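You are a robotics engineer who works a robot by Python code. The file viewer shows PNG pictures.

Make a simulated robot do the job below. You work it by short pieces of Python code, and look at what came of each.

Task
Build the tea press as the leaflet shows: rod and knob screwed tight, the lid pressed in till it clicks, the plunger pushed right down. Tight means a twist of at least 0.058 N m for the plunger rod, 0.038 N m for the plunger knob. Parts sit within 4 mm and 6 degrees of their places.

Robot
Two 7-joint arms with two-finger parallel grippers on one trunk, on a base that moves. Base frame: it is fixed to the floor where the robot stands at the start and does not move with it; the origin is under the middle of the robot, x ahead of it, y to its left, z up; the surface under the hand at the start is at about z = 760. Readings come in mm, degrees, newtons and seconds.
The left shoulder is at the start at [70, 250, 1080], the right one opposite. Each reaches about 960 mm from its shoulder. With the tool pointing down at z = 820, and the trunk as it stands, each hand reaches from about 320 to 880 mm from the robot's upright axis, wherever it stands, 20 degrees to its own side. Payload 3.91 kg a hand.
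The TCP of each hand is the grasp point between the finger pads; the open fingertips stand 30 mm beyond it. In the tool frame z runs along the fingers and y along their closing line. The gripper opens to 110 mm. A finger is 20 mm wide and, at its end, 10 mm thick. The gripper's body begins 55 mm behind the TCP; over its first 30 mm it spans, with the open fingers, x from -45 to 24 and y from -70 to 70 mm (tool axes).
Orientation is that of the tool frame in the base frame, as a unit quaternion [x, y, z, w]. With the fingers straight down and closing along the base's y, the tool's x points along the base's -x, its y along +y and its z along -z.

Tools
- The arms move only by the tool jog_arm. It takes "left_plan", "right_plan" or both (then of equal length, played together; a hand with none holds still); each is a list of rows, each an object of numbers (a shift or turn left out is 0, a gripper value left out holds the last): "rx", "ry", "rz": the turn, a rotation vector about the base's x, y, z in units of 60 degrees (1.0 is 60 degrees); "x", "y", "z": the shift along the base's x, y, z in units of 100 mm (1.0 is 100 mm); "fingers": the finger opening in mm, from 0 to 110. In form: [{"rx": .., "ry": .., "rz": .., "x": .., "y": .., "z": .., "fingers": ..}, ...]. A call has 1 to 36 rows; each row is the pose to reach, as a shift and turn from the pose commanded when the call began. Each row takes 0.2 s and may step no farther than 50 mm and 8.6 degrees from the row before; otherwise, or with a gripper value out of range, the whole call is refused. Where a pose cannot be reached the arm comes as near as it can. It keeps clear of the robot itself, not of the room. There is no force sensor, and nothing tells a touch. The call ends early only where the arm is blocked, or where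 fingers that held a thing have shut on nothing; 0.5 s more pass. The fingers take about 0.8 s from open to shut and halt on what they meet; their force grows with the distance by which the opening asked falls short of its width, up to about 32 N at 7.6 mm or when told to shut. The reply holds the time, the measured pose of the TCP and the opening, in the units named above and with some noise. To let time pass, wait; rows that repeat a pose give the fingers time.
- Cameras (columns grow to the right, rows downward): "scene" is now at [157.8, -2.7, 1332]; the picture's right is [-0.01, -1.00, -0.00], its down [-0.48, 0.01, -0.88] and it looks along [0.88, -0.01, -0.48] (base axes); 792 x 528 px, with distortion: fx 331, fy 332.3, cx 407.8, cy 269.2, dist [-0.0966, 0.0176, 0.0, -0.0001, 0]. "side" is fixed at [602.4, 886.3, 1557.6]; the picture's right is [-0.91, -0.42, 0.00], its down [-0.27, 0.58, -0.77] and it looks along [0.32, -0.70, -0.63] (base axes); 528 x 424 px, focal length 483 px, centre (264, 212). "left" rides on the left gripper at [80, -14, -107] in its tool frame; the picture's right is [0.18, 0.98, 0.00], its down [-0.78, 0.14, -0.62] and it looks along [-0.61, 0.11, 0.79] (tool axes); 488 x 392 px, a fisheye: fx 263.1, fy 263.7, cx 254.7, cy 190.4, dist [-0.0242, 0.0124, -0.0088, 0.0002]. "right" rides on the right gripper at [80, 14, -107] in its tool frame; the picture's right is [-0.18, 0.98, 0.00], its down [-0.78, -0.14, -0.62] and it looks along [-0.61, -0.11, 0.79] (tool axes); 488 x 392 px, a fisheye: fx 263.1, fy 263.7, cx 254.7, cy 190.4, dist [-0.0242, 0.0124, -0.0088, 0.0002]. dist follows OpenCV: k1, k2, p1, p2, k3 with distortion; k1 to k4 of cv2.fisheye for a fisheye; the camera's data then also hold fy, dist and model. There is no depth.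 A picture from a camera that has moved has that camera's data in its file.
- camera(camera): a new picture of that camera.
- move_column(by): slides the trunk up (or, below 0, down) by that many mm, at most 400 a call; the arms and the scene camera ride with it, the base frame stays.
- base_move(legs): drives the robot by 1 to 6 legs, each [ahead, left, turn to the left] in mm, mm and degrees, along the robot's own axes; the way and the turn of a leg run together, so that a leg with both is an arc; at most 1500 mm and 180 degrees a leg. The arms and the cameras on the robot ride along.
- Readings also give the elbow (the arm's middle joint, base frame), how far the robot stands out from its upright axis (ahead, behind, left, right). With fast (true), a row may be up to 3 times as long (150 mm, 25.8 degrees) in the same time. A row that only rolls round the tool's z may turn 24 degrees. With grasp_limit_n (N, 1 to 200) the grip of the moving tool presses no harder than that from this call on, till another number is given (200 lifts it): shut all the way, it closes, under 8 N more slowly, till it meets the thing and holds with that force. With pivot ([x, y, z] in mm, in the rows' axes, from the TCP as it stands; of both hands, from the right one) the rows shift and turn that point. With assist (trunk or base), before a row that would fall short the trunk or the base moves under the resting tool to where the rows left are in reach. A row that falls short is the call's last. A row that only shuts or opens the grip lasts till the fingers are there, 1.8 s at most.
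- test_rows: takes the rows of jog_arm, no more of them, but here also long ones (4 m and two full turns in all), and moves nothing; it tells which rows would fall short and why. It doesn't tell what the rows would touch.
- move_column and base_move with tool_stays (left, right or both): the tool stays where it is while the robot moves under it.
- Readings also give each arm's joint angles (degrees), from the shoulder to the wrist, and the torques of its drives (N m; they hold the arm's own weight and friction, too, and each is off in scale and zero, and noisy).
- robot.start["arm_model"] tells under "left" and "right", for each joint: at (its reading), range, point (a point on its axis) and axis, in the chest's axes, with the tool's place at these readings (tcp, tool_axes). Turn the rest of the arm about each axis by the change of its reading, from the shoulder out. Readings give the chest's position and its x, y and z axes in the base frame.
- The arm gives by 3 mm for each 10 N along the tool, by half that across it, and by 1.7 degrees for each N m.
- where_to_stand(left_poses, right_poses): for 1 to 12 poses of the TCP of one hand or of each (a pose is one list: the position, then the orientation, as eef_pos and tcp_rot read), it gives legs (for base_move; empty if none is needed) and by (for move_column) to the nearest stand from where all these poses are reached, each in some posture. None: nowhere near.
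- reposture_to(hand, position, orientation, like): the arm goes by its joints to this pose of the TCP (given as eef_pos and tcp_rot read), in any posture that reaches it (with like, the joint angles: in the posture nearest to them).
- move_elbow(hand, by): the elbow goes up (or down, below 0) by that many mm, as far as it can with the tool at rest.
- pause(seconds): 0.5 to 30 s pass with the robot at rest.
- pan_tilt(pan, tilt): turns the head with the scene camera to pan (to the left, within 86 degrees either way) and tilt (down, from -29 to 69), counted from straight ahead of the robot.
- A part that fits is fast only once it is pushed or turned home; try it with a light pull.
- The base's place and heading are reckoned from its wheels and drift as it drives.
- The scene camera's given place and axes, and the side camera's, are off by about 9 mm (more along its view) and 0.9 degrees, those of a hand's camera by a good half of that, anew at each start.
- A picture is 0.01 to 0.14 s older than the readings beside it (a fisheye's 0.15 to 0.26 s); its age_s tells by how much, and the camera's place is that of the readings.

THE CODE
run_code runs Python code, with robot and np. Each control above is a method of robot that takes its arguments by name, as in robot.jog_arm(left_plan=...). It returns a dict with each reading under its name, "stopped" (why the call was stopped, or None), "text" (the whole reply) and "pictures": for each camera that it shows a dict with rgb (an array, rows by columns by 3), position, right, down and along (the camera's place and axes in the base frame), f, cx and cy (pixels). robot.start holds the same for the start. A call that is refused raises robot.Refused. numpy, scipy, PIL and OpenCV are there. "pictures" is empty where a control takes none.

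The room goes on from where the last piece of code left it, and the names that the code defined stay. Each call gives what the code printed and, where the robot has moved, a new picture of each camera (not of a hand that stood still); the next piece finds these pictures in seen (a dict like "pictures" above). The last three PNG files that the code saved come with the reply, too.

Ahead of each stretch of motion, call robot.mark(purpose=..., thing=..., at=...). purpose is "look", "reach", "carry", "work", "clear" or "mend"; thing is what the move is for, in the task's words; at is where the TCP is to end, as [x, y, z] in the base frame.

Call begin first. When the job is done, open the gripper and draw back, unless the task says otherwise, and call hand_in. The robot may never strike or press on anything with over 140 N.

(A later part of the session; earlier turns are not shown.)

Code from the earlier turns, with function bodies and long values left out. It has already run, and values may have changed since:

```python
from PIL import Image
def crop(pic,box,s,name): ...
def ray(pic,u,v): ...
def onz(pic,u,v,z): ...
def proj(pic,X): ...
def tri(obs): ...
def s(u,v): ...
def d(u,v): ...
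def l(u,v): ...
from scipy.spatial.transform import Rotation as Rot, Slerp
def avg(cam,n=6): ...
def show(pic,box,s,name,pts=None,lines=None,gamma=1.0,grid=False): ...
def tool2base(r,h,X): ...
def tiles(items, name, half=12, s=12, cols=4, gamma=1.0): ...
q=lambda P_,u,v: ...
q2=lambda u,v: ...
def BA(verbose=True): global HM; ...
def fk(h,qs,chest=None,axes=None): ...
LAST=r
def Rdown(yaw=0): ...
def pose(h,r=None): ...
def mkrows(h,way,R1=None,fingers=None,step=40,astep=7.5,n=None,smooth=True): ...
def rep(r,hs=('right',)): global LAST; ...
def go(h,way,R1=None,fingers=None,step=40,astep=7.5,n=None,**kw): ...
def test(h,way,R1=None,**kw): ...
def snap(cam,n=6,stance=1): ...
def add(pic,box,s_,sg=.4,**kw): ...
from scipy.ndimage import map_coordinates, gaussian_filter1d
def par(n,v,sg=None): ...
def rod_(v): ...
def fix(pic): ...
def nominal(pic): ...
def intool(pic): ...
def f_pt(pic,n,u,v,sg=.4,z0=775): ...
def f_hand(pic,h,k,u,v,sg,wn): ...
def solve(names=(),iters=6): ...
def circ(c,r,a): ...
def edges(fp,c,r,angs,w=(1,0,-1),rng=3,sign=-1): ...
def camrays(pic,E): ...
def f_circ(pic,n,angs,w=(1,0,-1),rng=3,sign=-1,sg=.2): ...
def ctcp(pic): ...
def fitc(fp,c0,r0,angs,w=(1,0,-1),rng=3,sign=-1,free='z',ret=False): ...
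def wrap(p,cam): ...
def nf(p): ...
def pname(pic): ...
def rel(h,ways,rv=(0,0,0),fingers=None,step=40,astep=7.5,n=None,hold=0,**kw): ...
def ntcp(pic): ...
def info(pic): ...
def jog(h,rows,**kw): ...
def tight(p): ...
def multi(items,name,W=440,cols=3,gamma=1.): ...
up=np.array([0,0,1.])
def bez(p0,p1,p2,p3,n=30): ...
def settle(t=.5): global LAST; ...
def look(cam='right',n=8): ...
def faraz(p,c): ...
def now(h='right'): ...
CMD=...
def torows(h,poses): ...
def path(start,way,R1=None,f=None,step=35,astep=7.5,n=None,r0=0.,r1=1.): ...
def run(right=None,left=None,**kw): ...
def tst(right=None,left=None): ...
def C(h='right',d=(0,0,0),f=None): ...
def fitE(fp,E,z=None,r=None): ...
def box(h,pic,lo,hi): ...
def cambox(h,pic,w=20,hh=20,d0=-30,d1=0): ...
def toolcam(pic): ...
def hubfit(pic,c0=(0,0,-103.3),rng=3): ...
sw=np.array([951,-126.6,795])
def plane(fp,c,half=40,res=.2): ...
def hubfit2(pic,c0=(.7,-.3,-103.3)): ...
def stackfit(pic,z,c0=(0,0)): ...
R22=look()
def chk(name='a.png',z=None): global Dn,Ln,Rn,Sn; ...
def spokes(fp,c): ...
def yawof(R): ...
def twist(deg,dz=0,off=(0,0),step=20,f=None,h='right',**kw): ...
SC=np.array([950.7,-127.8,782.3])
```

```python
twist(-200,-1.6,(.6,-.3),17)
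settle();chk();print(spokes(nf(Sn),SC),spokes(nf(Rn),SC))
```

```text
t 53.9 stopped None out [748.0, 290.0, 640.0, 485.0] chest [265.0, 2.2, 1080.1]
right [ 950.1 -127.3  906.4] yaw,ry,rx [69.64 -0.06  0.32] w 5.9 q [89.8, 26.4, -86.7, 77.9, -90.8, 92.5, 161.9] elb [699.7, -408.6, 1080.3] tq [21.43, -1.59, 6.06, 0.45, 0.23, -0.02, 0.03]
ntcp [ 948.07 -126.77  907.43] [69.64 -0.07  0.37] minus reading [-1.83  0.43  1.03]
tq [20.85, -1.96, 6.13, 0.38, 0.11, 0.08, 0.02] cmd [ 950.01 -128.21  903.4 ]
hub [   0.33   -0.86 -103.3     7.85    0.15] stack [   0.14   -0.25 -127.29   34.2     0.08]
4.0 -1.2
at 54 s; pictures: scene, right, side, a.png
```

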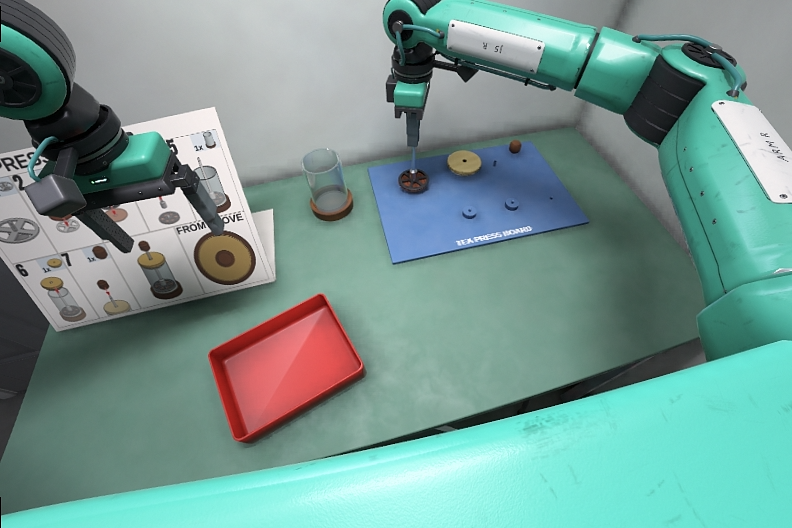

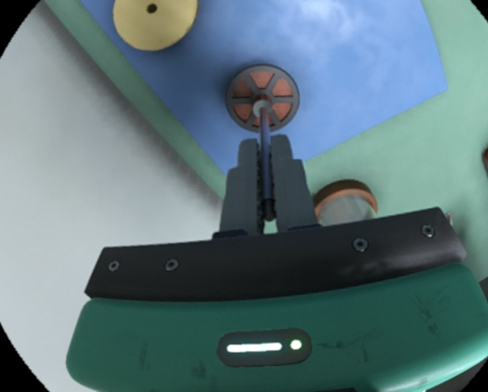

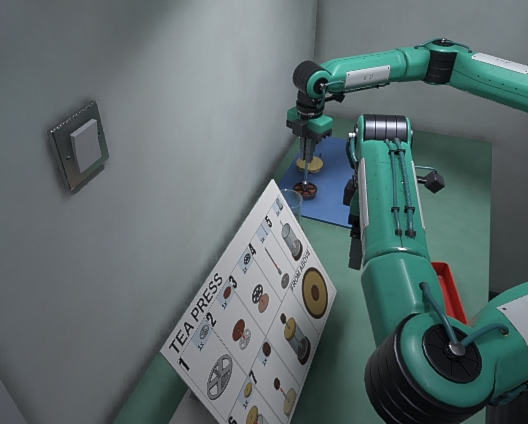

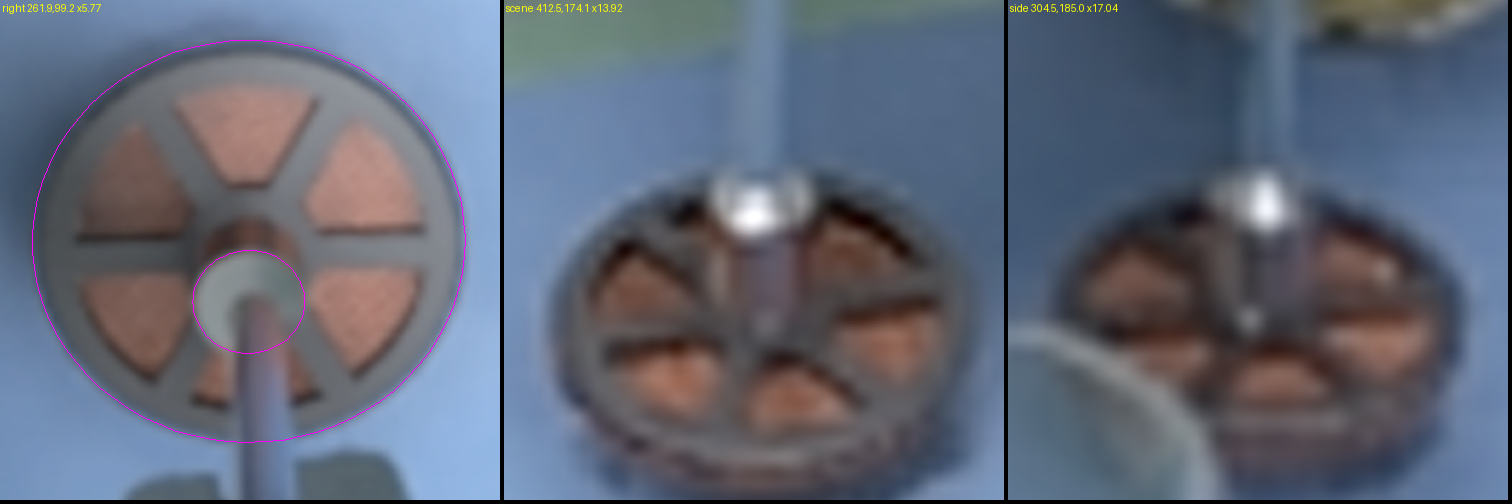

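```python
HIST=[(Rn,Sn,Dn)]
run([C(d=(0,0,4)),C(d=(0,0,4),f=16)]);settle(); chk('b.png');HIST.append((Rn,Sn,Dn))
```

```text
t 55.0 stopped None out [747.0, 290.0, 640.0, 485.0] chest [266.5, 1.3, 1080.4]
right [ 949.1 -129.1  906.3] yaw,ry,rx [69.64 -0.12  0.22] w 15.9 q [89.8, 26.5, -86.8, 78.2, -90.9, 92.5, 162.2] elb [699.7, -408.6, 1080.3] tq [26.55, -1.74, 9.9, 0.07, 0.06, 0.08, 0.09]
ntcp [ 946.8  -128.79  905.06] [69.64 -0.14  0.35] minus reading [-2.4   0.31 -1.34]
tq [26.11, -1.07, 9.59, 0.06, -0.01, -0.02, 0.12] cmd [ 950.01 -128.21  907.4 ]
hub [   1.25   -0.88 -103.3     8.04    0.11] stack [   0.59   -0.38 -126.63   34.2     0.09]
at 56 s; pictures: scene, right, side, b.png
```

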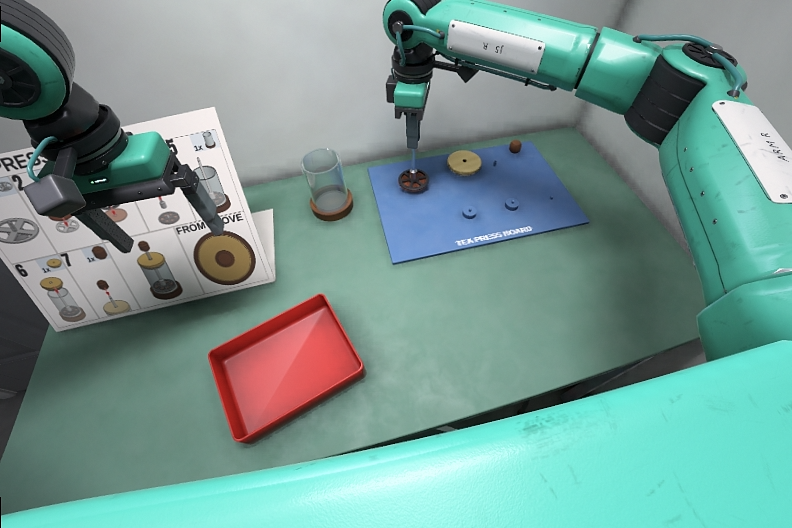

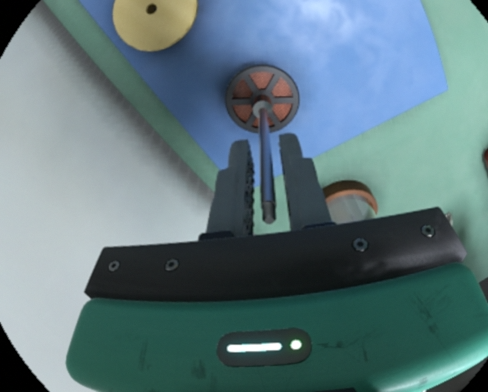

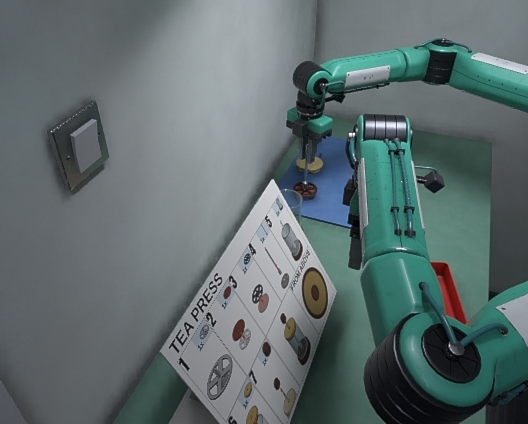

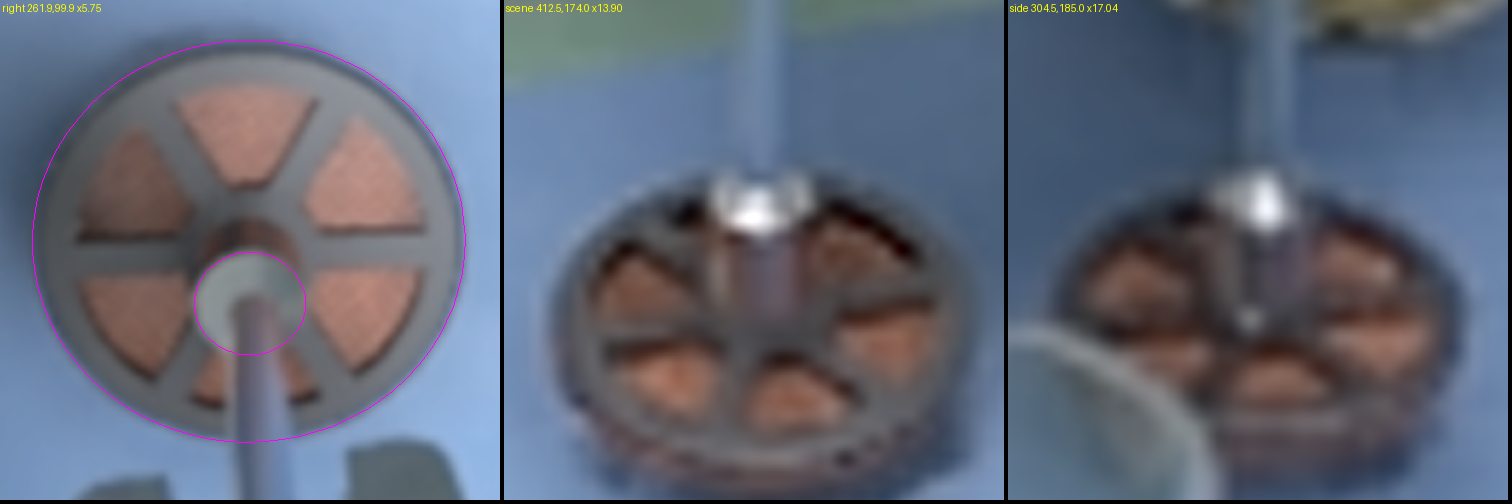

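```python
twist(290,0,(.3,-.15),23)
settle();chk();HIST.append((Rn,Sn,Dn))
def side2(ps,box_,s_,name,gamma=.7):
    ims=[Image.fromarray((255*(p['rgb']/255.)**gamma).astype(np.uint8)).crop(box_) for p in ps]
    w,h=int(ims[0].width*s_),int(ims[0].height*s_);out=Image.new('RGB',((w+4)*len(ims),h))
    for i,im in enumerate(ims): out.paste(im.resize((w,h),Image.BICUBIC),(i*(w+4),0))
    out.save(name)
side2([R22,HIST[0][0],HIST[1][0],Rn],(240,80,290,235),7,'b.png')
```

```text
t 58.7 stopped None out [740.0, 290.0, 640.0, 486.0] chest [265.8, 2.0, 1082.4]
right [ 948.9 -128.3  905.8] yaw,ry,rx [ 0.   -0.23  0.23] w 15.9 q [89.7, 26.7, -86.8, 78.5, -91.1, 92.3, -127.9] elb [698.4, -410.7, 1081.6] tq [26.4, -1.37, 10.13, -0.04, 0.03, 0.0, 0.03]
ntcp [ 949.09 -127.49  906.33] [-0.27 -0.26  0.28] minus reading [0.09 0.81 0.53]
tq [26.49, -1.7, 9.31, 0.13, -0.08, -0.07, 0.12] cmd [ 949.96 -127.83  907.4 ]
hub [   2.06   -0.48 -103.3     8.21    0.07] stack [   1.34   -0.81 -126.07   34.2     0.07]
at 59 s; pictures: scene, right, side, a.png, b.png
```

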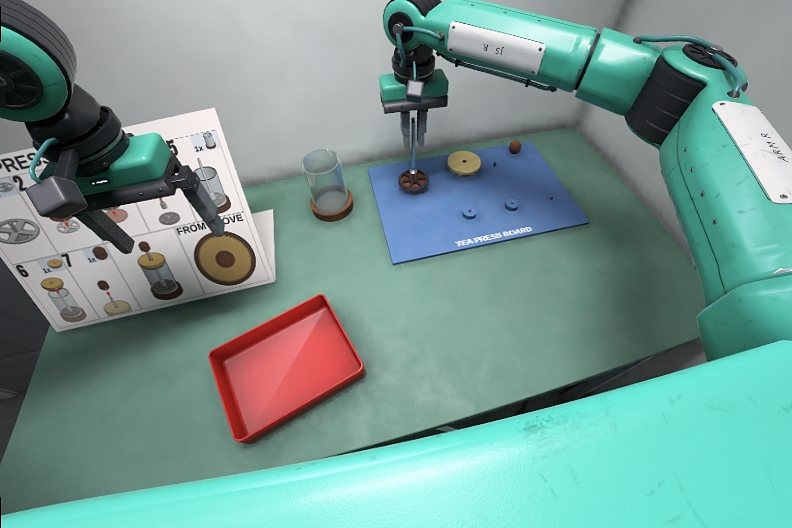

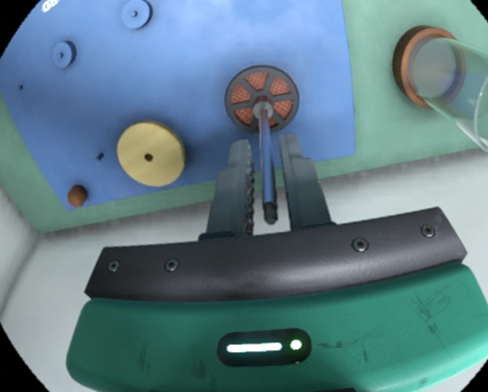

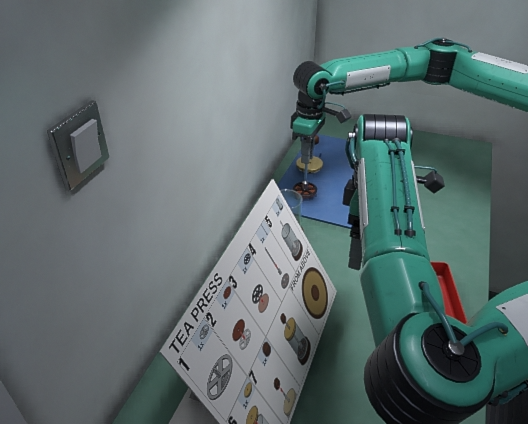

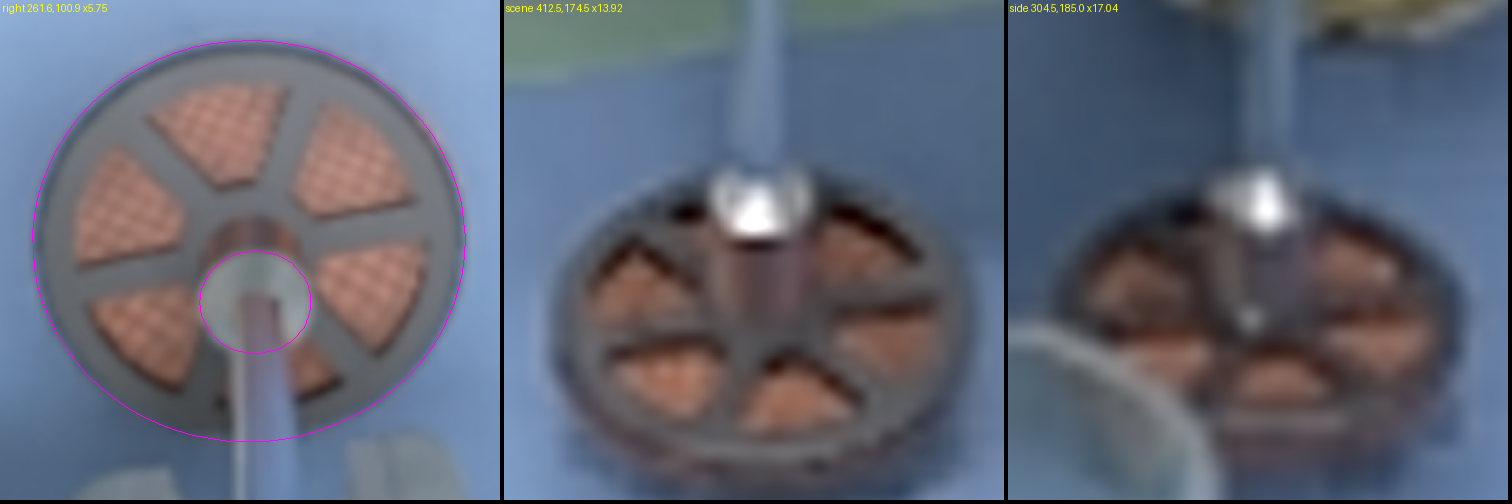

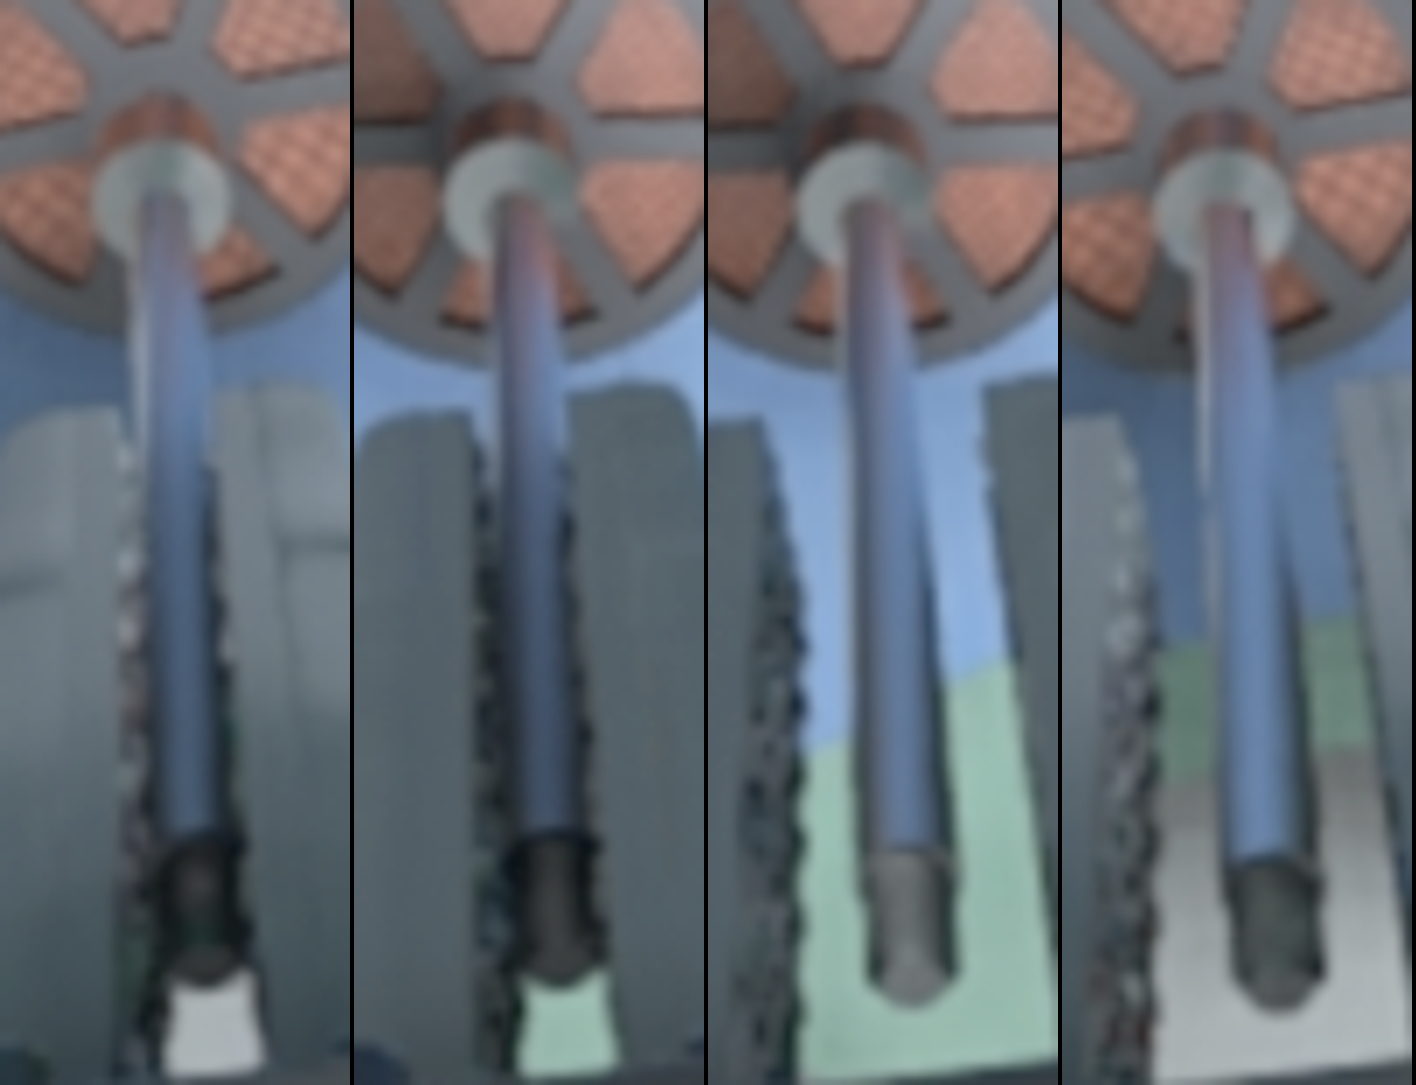

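```python
def rows_(h,lst,**kw):
    # lst: (dx,dy,dz,dyaw,fingers)
    rows=[]
    for w in lst:
        row=dict(x=float(w[0]/100),y=float(w[1]/100),z=float(w[2]/100),rz=float(w[3]/60))
        if w[4] is not None: row['fingers']=float(w[4])
        rows.append(row)
    r=robot.jog_arm(**{h+'_plan':rows},**kw)
    CMD[h]=[CMD[h][0]+np.array(lst[-1][:3],float),Rot.from_euler('z',lst[-1][3],degrees=True)*CMD[h][1]]
    if r['stopped']: print('!!!! STOPPED',r['text'])
    return rep(r,(h,))
rows_('right',[(.65,.15,0,16,None),(1.3,.3,0,32,None)])
rows_('right',[(0,0,0,0,0)])
Rg=look();print(hubfit2(Rg))
rows_('right',[(0,0,-2.5,0,None)]+[(0,0,-2.5-i/16,-20*i,None) for i in range(1,17)])
settle();chk();HIST.append((Rn,Sn,Dn));print(spokes(nf(Sn),SC))
side2([R22,Rg,Rn],(240,80,290,235),7,'b.png')
```

```text
t 59.9 stopped None out [742.0, 290.0, 640.0, 485.0] chest [265.9, 2.1, 1082.4]
right [ 950.1 -127.9  906.1] yaw,ry,rx [32.05 -0.02  0.36] w 15.9 q [89.6, 26.4, -86.8, 78.0, -90.9, 92.5, -160.2] elb [698.3, -406.1, 1079.0] tq [26.66, -0.81, 10.11, 0.66, 0.02, 0.08, 0.09]
t 60.5 stopped None out [742.0, 290.0, 640.0, 485.0] chest [265.9, 2.1, 1082.4]
right [ 950.  -128.2  906.3] yaw,ry,rx [32.05  0.06  0.22] w 6.0 q [89.6, 26.4, -86.8, 78.0, -90.9, 92.6, -160.2] elb [698.3, -406.1, 1079.0] tq [26.96, -1.2, 9.41, 0.68, -0.07, -0.06, 0.13]
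ntcp [ 948.31 -128.06  905.26] [31.94  0.09  0.26] minus reading [-1.69  0.14 -1.04]
[   1.85   -0.81 -103.3     8.36    0.1 ]
t 64.4 stopped None out [748.0, 290.0, 640.0, 484.0] chest [266.3, 2.3, 1079.2]
right [ 950.4 -130.2  905. ] yaw,ry,rx [71.86 -0.03  0.16] w 6.0 q [89.5, 26.3, -86.6, 77.8, -91.1, 92.7, 159.7] elb [700.6, -407.7, 1077.9] tq [22.91, -0.53, 7.16, -0.52, -0.16, 0.11, 0.15]
ntcp [ 948.9  -127.67  905.51] [71.89 -0.04  0.2 ] minus reading [-1.5   2.53  0.51]
tq [23.24, -1.29, 6.88, -0.72, -0.17, 0.21, 0.04] cmd [ 951.26 -127.53  903.9 ]
hub [   0.99   -1.1  -103.3     7.6     0.21] stack [   0.65   -0.1  -124.84   34.2     0.15]
-1.5
at 65 s; pictures: scene, right, side, a.png, b.png
```

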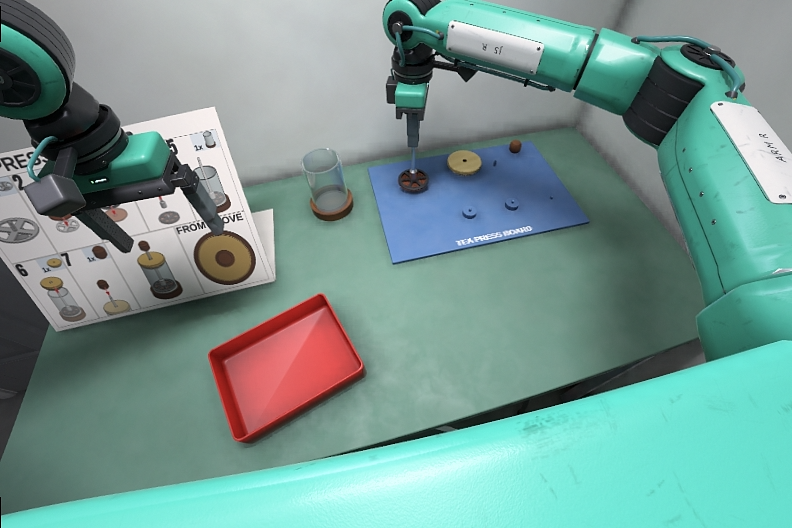

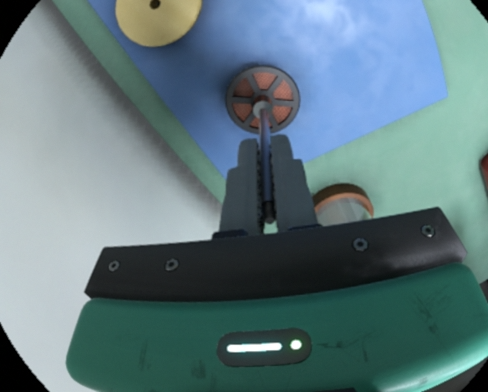

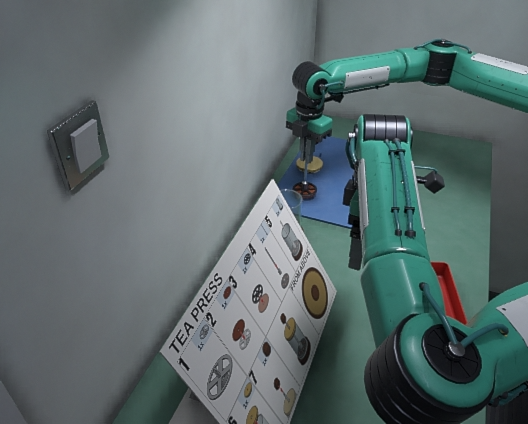

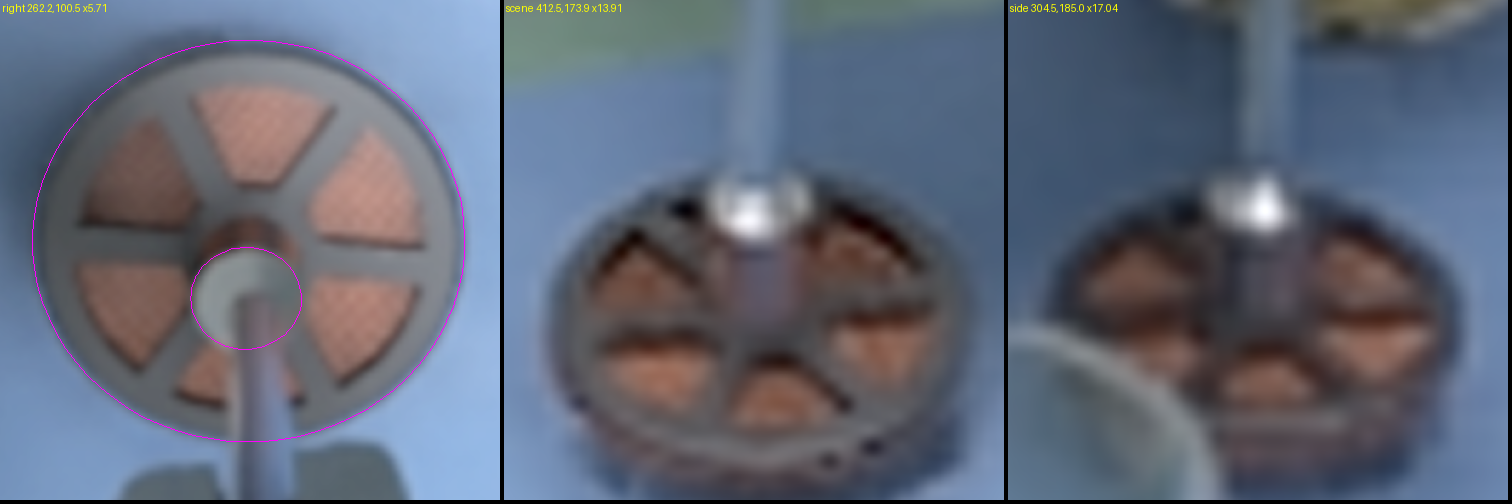

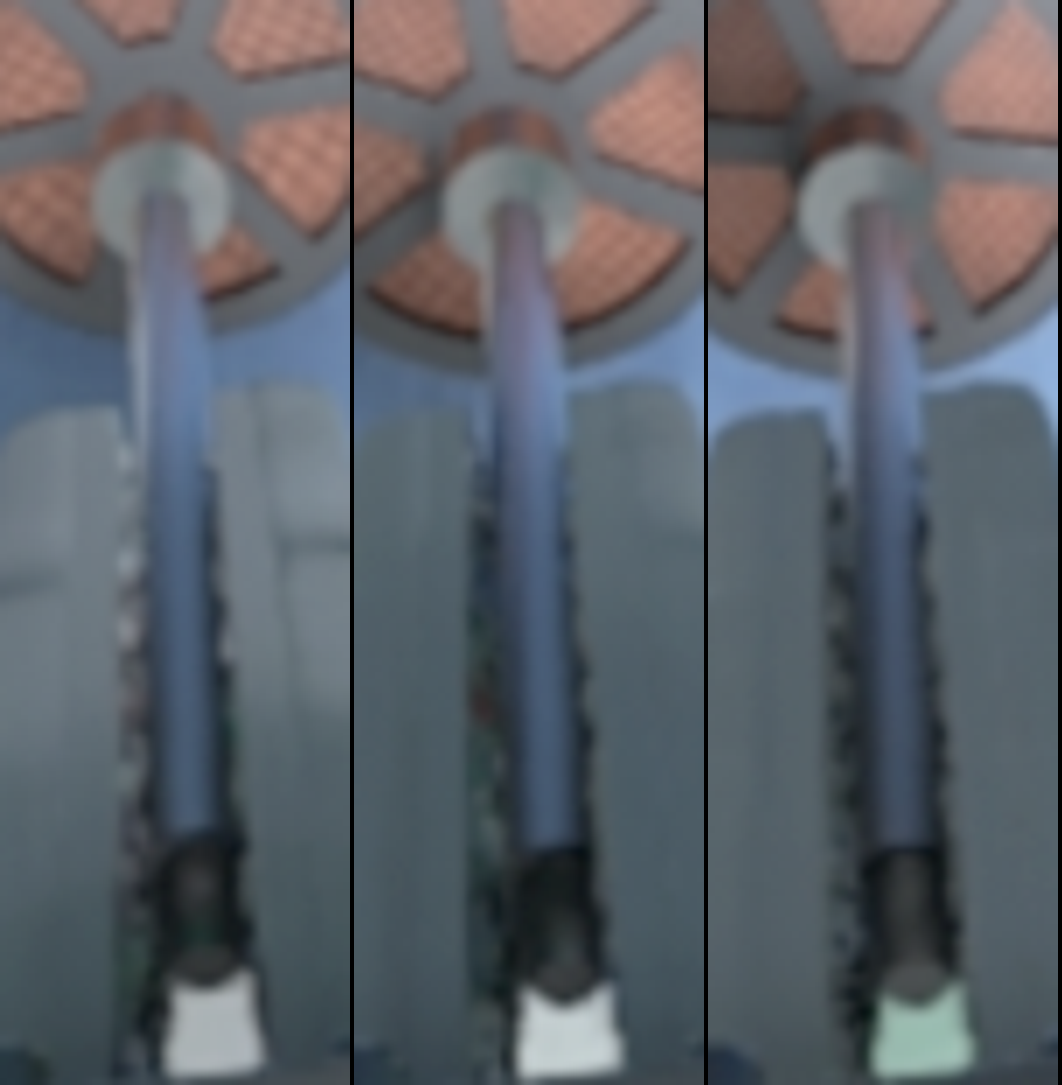

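```python
def topview(pic,half=40,res=.12):
    fp=nf(pic);c=fitc(fp,[950.5,-127.8,780],34.2,(yawof(ntcp(pic)[1])+np.r_[40:321:6]),w=(0,0,1),sign=1,rng=4)
    im,g=plane(fp,c,half,res);return im[::-1,::-1],c
ims=[topview(h[0])[0] for h in HIST[1:]]
ims=[np.clip(128+(i.astype(float)-110)*1.6+1.2*(i-i.mean(2,keepdims=True)),0,255).astype(np.uint8) for i in ims]
Image.fromarray(np.hstack(ims)).save('a.png')
multi([(nf(h[1]),sw-12*up,42,[]) for h in HIST[1:]]+[(fix(h[2]),sw-12*up,42,[]) for h in HIST[1:]],'b.png',W=480,gamma=.6)
```

```text
at 65 s; pictures: b.png
```

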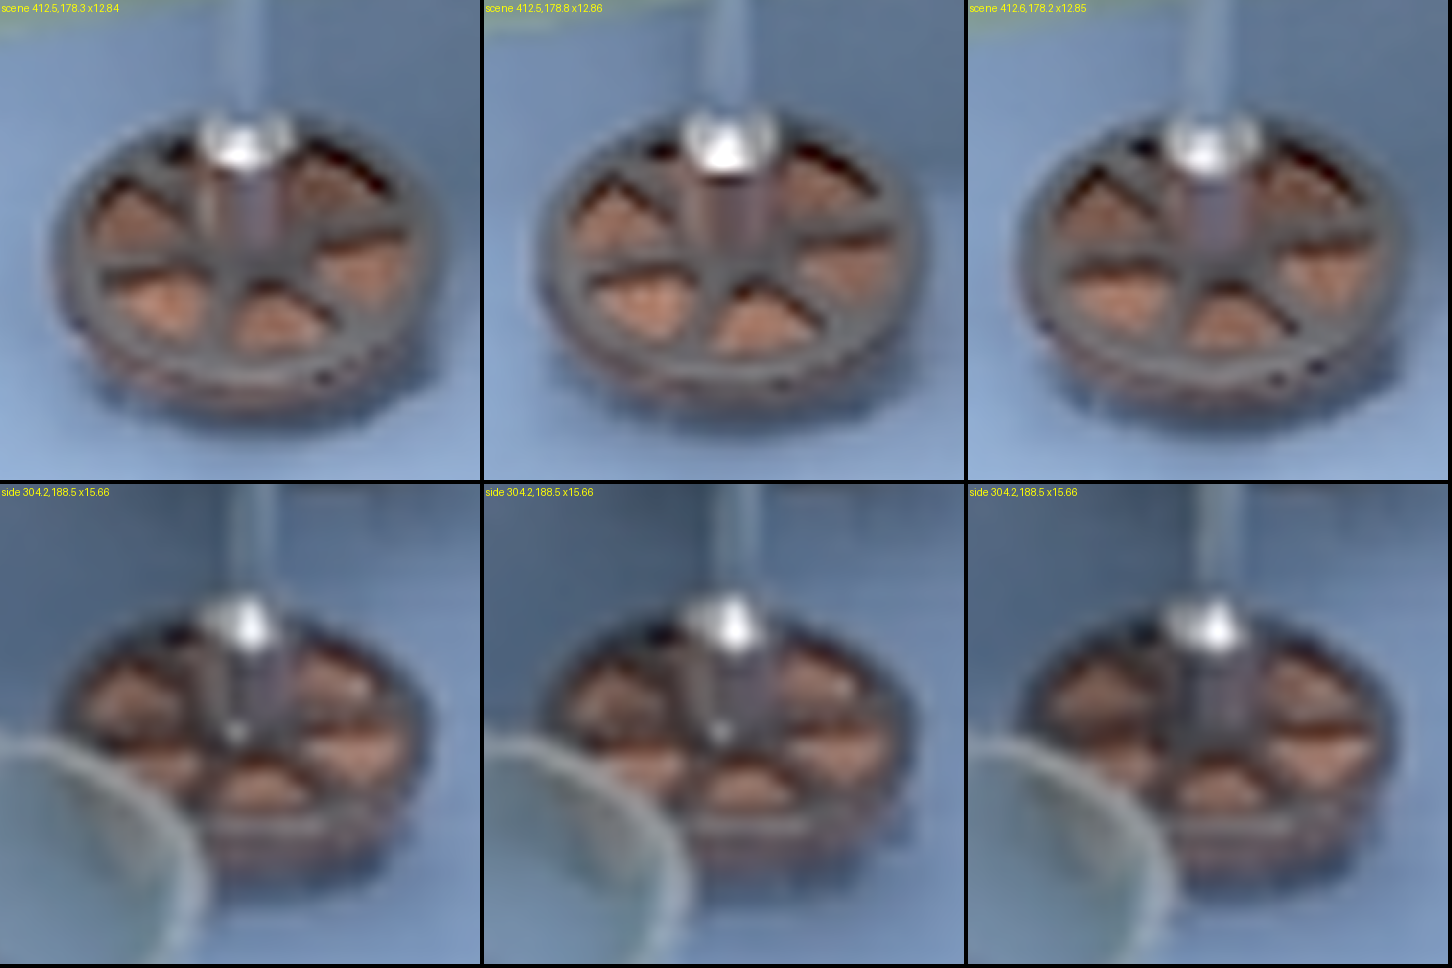

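View /workdir/runs/start0/a.png

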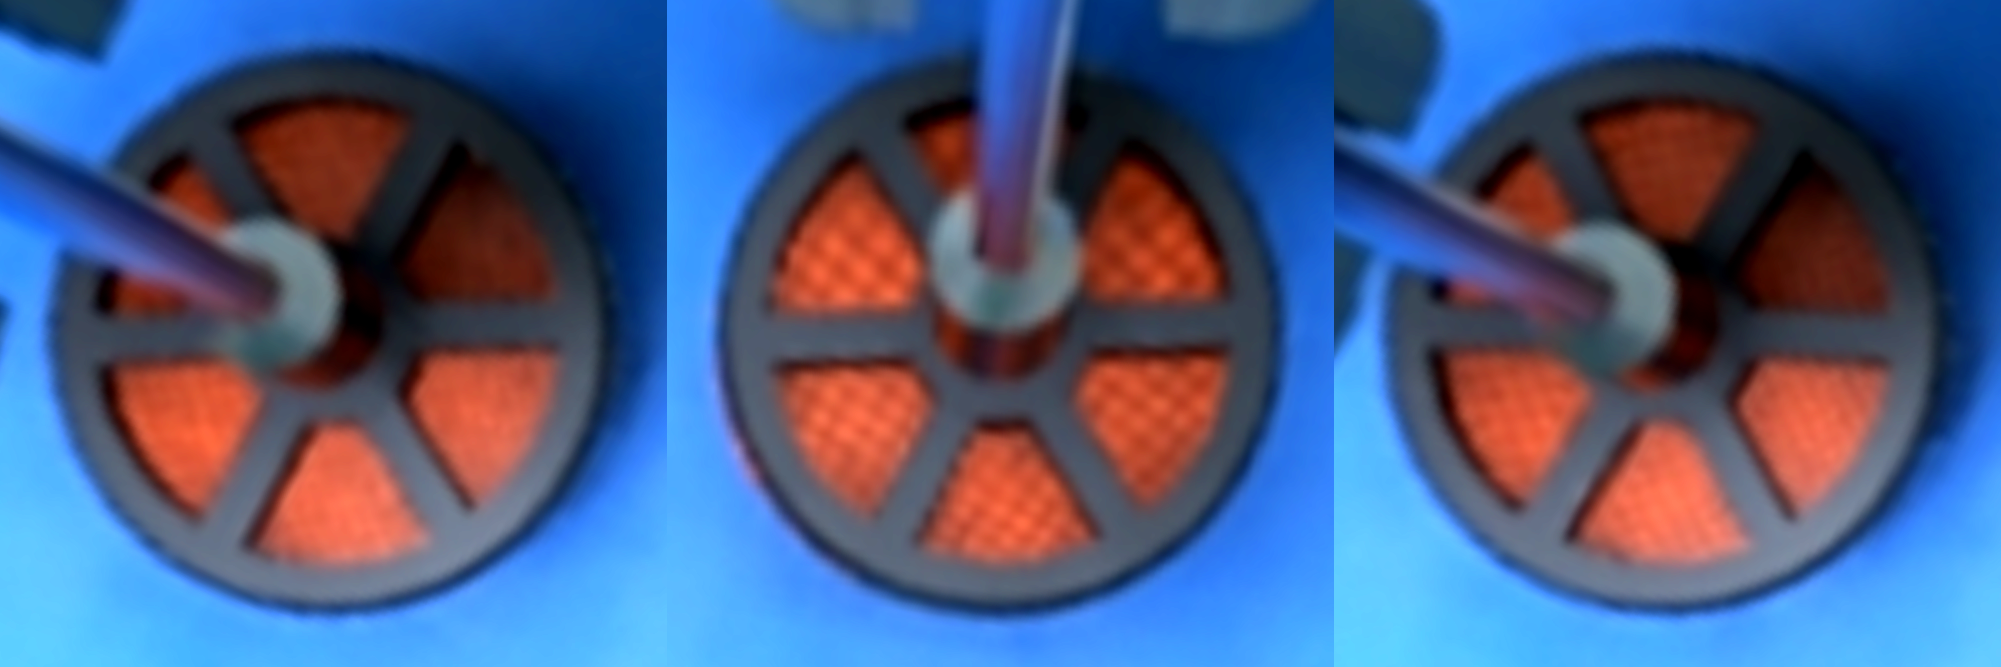

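```python
import io,contextlib
def quiet(fn,*a,**k):
    with contextlib.redirect_stdout(io.StringIO()) as o: r=fn(*a,**k)
    if 'STOPPED' in o.getvalue(): print(o.getvalue())
    return r
def spk():
    p=snap('scene',3);fp=nf(p)
    c=fitc(fp,[950.5,-127.8,781],34.2,np.r_[-110:-25:6,5:95:6],w=(0,0,1),sign=1,rng=2,free='r')
    return spokes(fp,[c[0],c[1],782.3])
def windback(deg=320,dz=2.5,sh=(0,0)):
    quiet(rows_,'right',[(*sh,dz,0,None),(*sh,dz,0,16)])
    n=int(np.ceil(deg/23));quiet(rows_,'right',[(0,0,0,deg*i/n,None) for i in range(1,n+1)]+[(0,0,0,deg,None),(0,0,0,deg,0)])
    print('regrip w',LAST['right_gripper_width'],LAST['right_joint torques'])
def turn(chunks,press=2.5,stop=8):
    s0=spk();print('spokes',s0)
    for k,a in enumerate(chunks):
        n=int(np.ceil(a/20));pz=press if k==0 else 0
        quiet(rows_,'right',[(0,0,-pz*min(1,i/2)-a*i/n/360,-a*i/n,None) for i in range(1,n+1)])
        s1=spk();ds=(s1-s0+30)%60-30;s0=s1
        print('J7',LAST['right_joint angles'][6],'spokes',s1,'d',round(ds,1),'tq',LAST['right_joint torques'],'w',LAST['right_gripper_width'])
        if abs(ds)>stop: break
windback(sh=(-.5,-.3));turn([80]*4)
settle();chk();HIST.append((Rn,Sn,Dn));print(spk())
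```

```text
regrip w 6.1 [26.0, -1.82, 9.97, 0.51, 0.06, 0.07, 0.12]
spokes -0.8
J7 -79.6 spokes -1.2 d -0.4 tq [23.95, -0.87, 8.37, 0.35, -0.08, -0.01, 0.07] w 6.1
J7 0.3 spokes -4.7 d -3.5 tq [24.02, -0.53, 7.71, -0.18, -0.15, -0.06, 0.12] w 6.1
J7 79.9 spokes -6.0 d -1.3 tq [22.88, -1.42, 7.59, -0.45, -0.12, 0.36, 0.13] w 6.1
J7 160.3 spokes -7.1 d -1.1 tq [23.89, -0.76, 8.11, -0.09, 0.13, 0.07, 0.07] w 6.1
ntcp [ 947.97 -128.82  905.23] [71.44 -0.25 -0.04] minus reading [-1.03  0.98  0.53]
tq [23.81, -1.0, 7.63, 0.45, 0.25, 0.15, 0.09] cmd [ 950.76 -127.83  903.01]
hub [   0.75   -1.21 -103.3     7.52    0.22] stack [   0.61   -0.12 -124.21   34.2     0.09]
-6.8
at 75 s; pictures: scene, side, a.png
```

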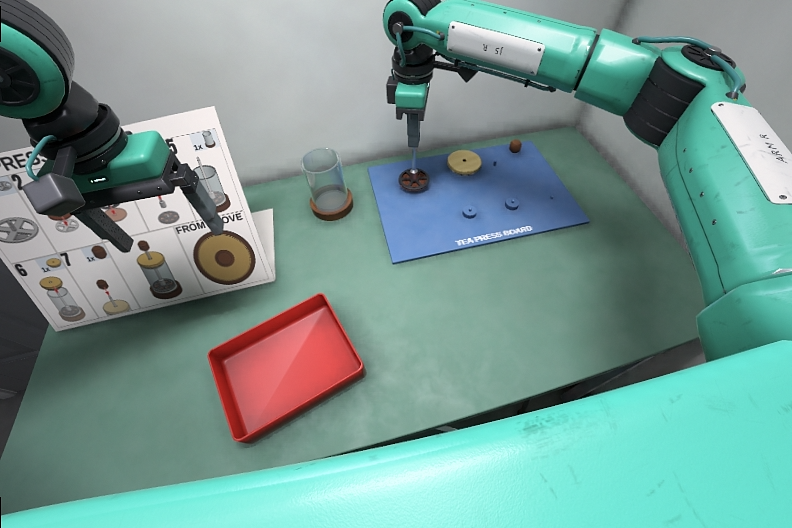

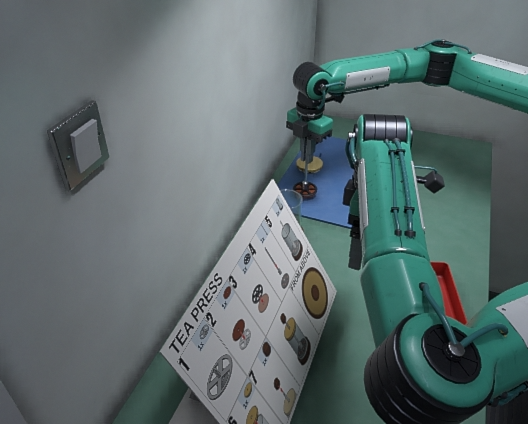

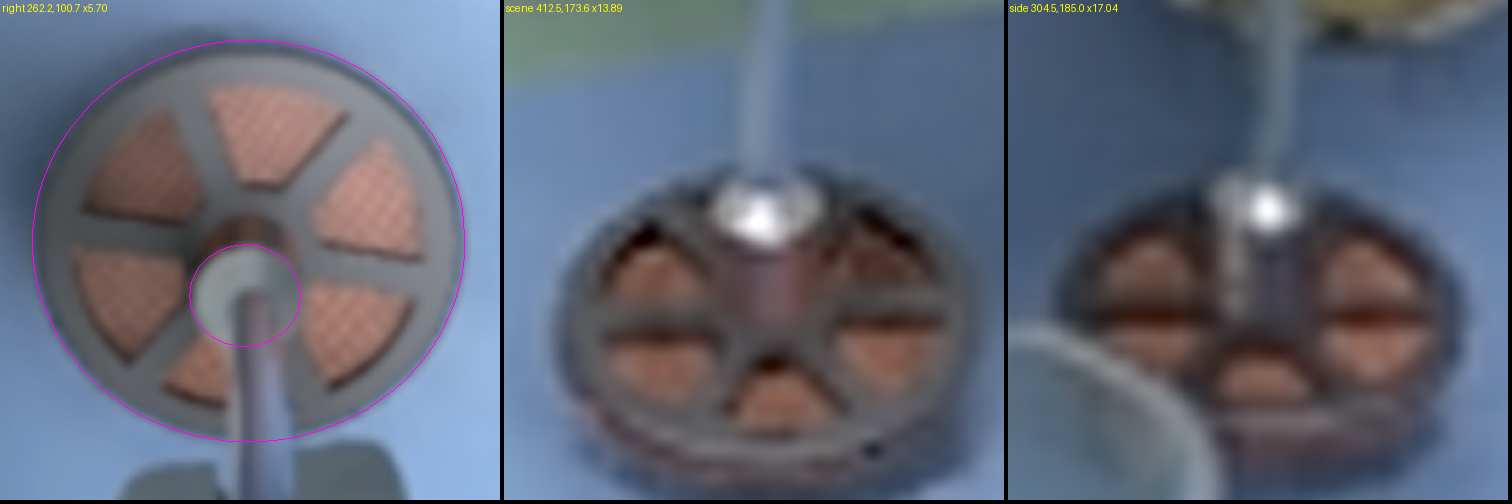

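```python
windback(sh=(.2,.2));turn([80]*4)
settle();chk();HIST.append((Rn,Sn,Dn));print(spk())
```

```text
regrip w 5.9 [27.15, -1.53, 9.92, 0.23, -0.01, -0.04, 0.13]
spokes -6.5
J7 -80.1 spokes -7.1 d -0.6 tq [23.77, -1.99, 8.59, -0.16, -0.2, -0.29, 0.16] w 5.9
J7 -0.2 spokes -7.3 d -0.2 tq [24.43, -1.27, 8.33, -0.18, -0.27, -0.6, 0.12] w 5.9
J7 80.3 spokes -8.0 d -0.7 tq [23.19, -0.43, 7.09, -0.25, -0.14, 0.23, 0.18] w 5.9
J7 160.2 spokes -8.4 d -0.4 tq [24.11, -0.83, 7.96, -0.06, -0.01, 0.04, 0.06] w 5.9
ntcp [ 946.87 -128.14  904.05] [71.55 -0.01  0.33] minus reading [-2.73 -0.14  0.75]
tq [24.08, -1.28, 8.02, -0.42, -0.01, 0.05, 0.1] cmd [ 950.96 -127.63  902.12]
hub [   0.1    -1.09 -103.3     7.6     0.17] stack [  -0.11   -0.07 -123.25   34.2     0.09]
-8.5
at 85 s; pictures: scene, side, a.png
```

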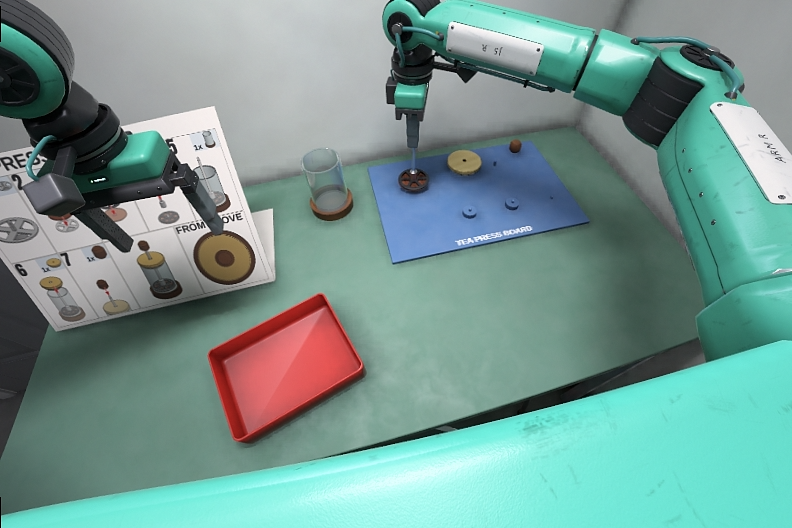

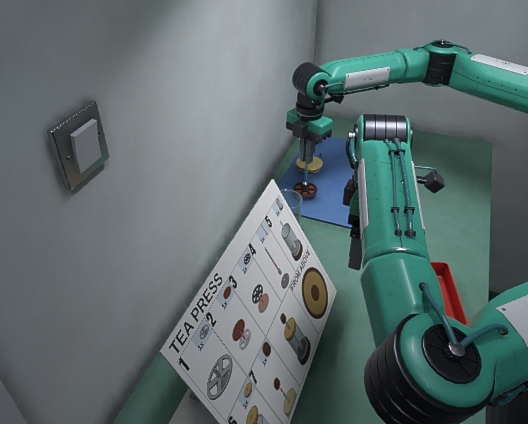

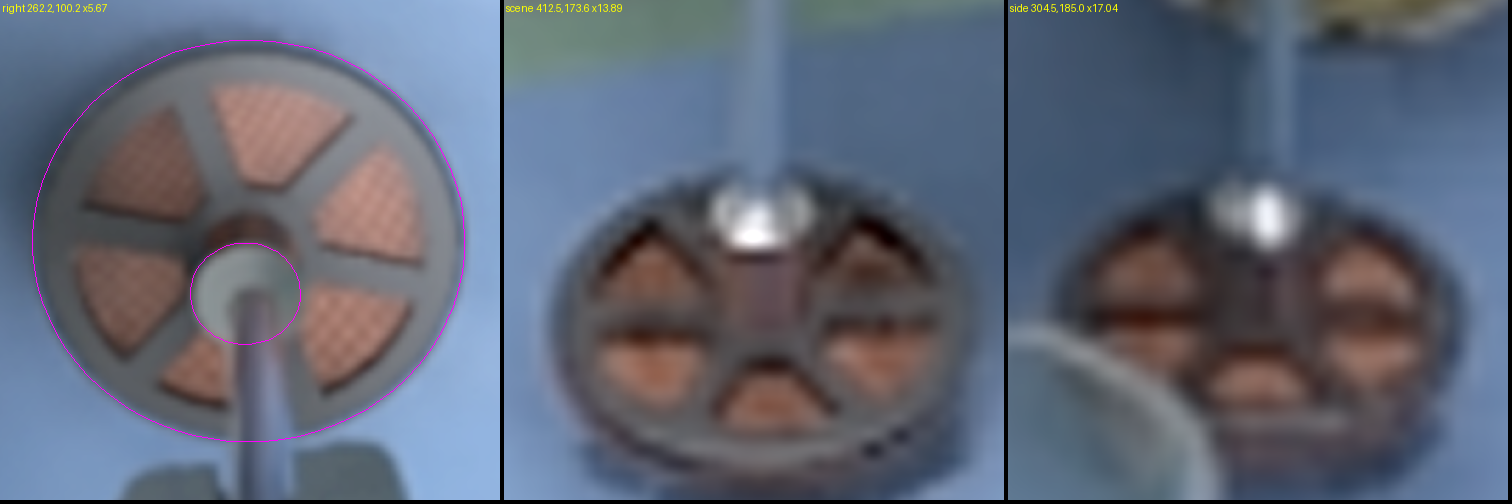

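```python
windback();turn([80]*4)
settle();chk();HIST.append((Rn,Sn,Dn));print(spk())
```

```text
regrip w 6.1 [26.63, -1.03, 9.65, 0.31, -0.1, -0.1, 0.19]
spokes -7.7
J7 -79.8 spokes -10.7 d -3.0 tq [22.82, -1.92, 7.2, 0.3, 0.11, -0.19, 0.14] w 6.1
J7 0.0 spokes -11.2 d -0.5 tq [21.9, -1.79, 6.85, 0.16, -0.14, -0.28, 0.16] w 6.1
J7 79.8 spokes 10.7 d 21.9 tq [23.2, -1.37, 7.03, 0.36, -0.18, 0.28, 0.16] w 6.1
ntcp [ 948.25 -129.69  904.79] [151.7    0.26  -0.04] minus reading [-1.15 -1.39 -0.01]
tq [23.09, -0.87, 7.51, -0.51, -0.13, 0.04, 0.12] cmd [ 950.96 -127.63  901.46]
hub [   1.86   -0.1  -103.3     9.83    0.38] stack [  -1.38   -0.02 -120.68   34.2     0.39]
9.8
at 94 s; pictures: scene, right, side, a.png
```

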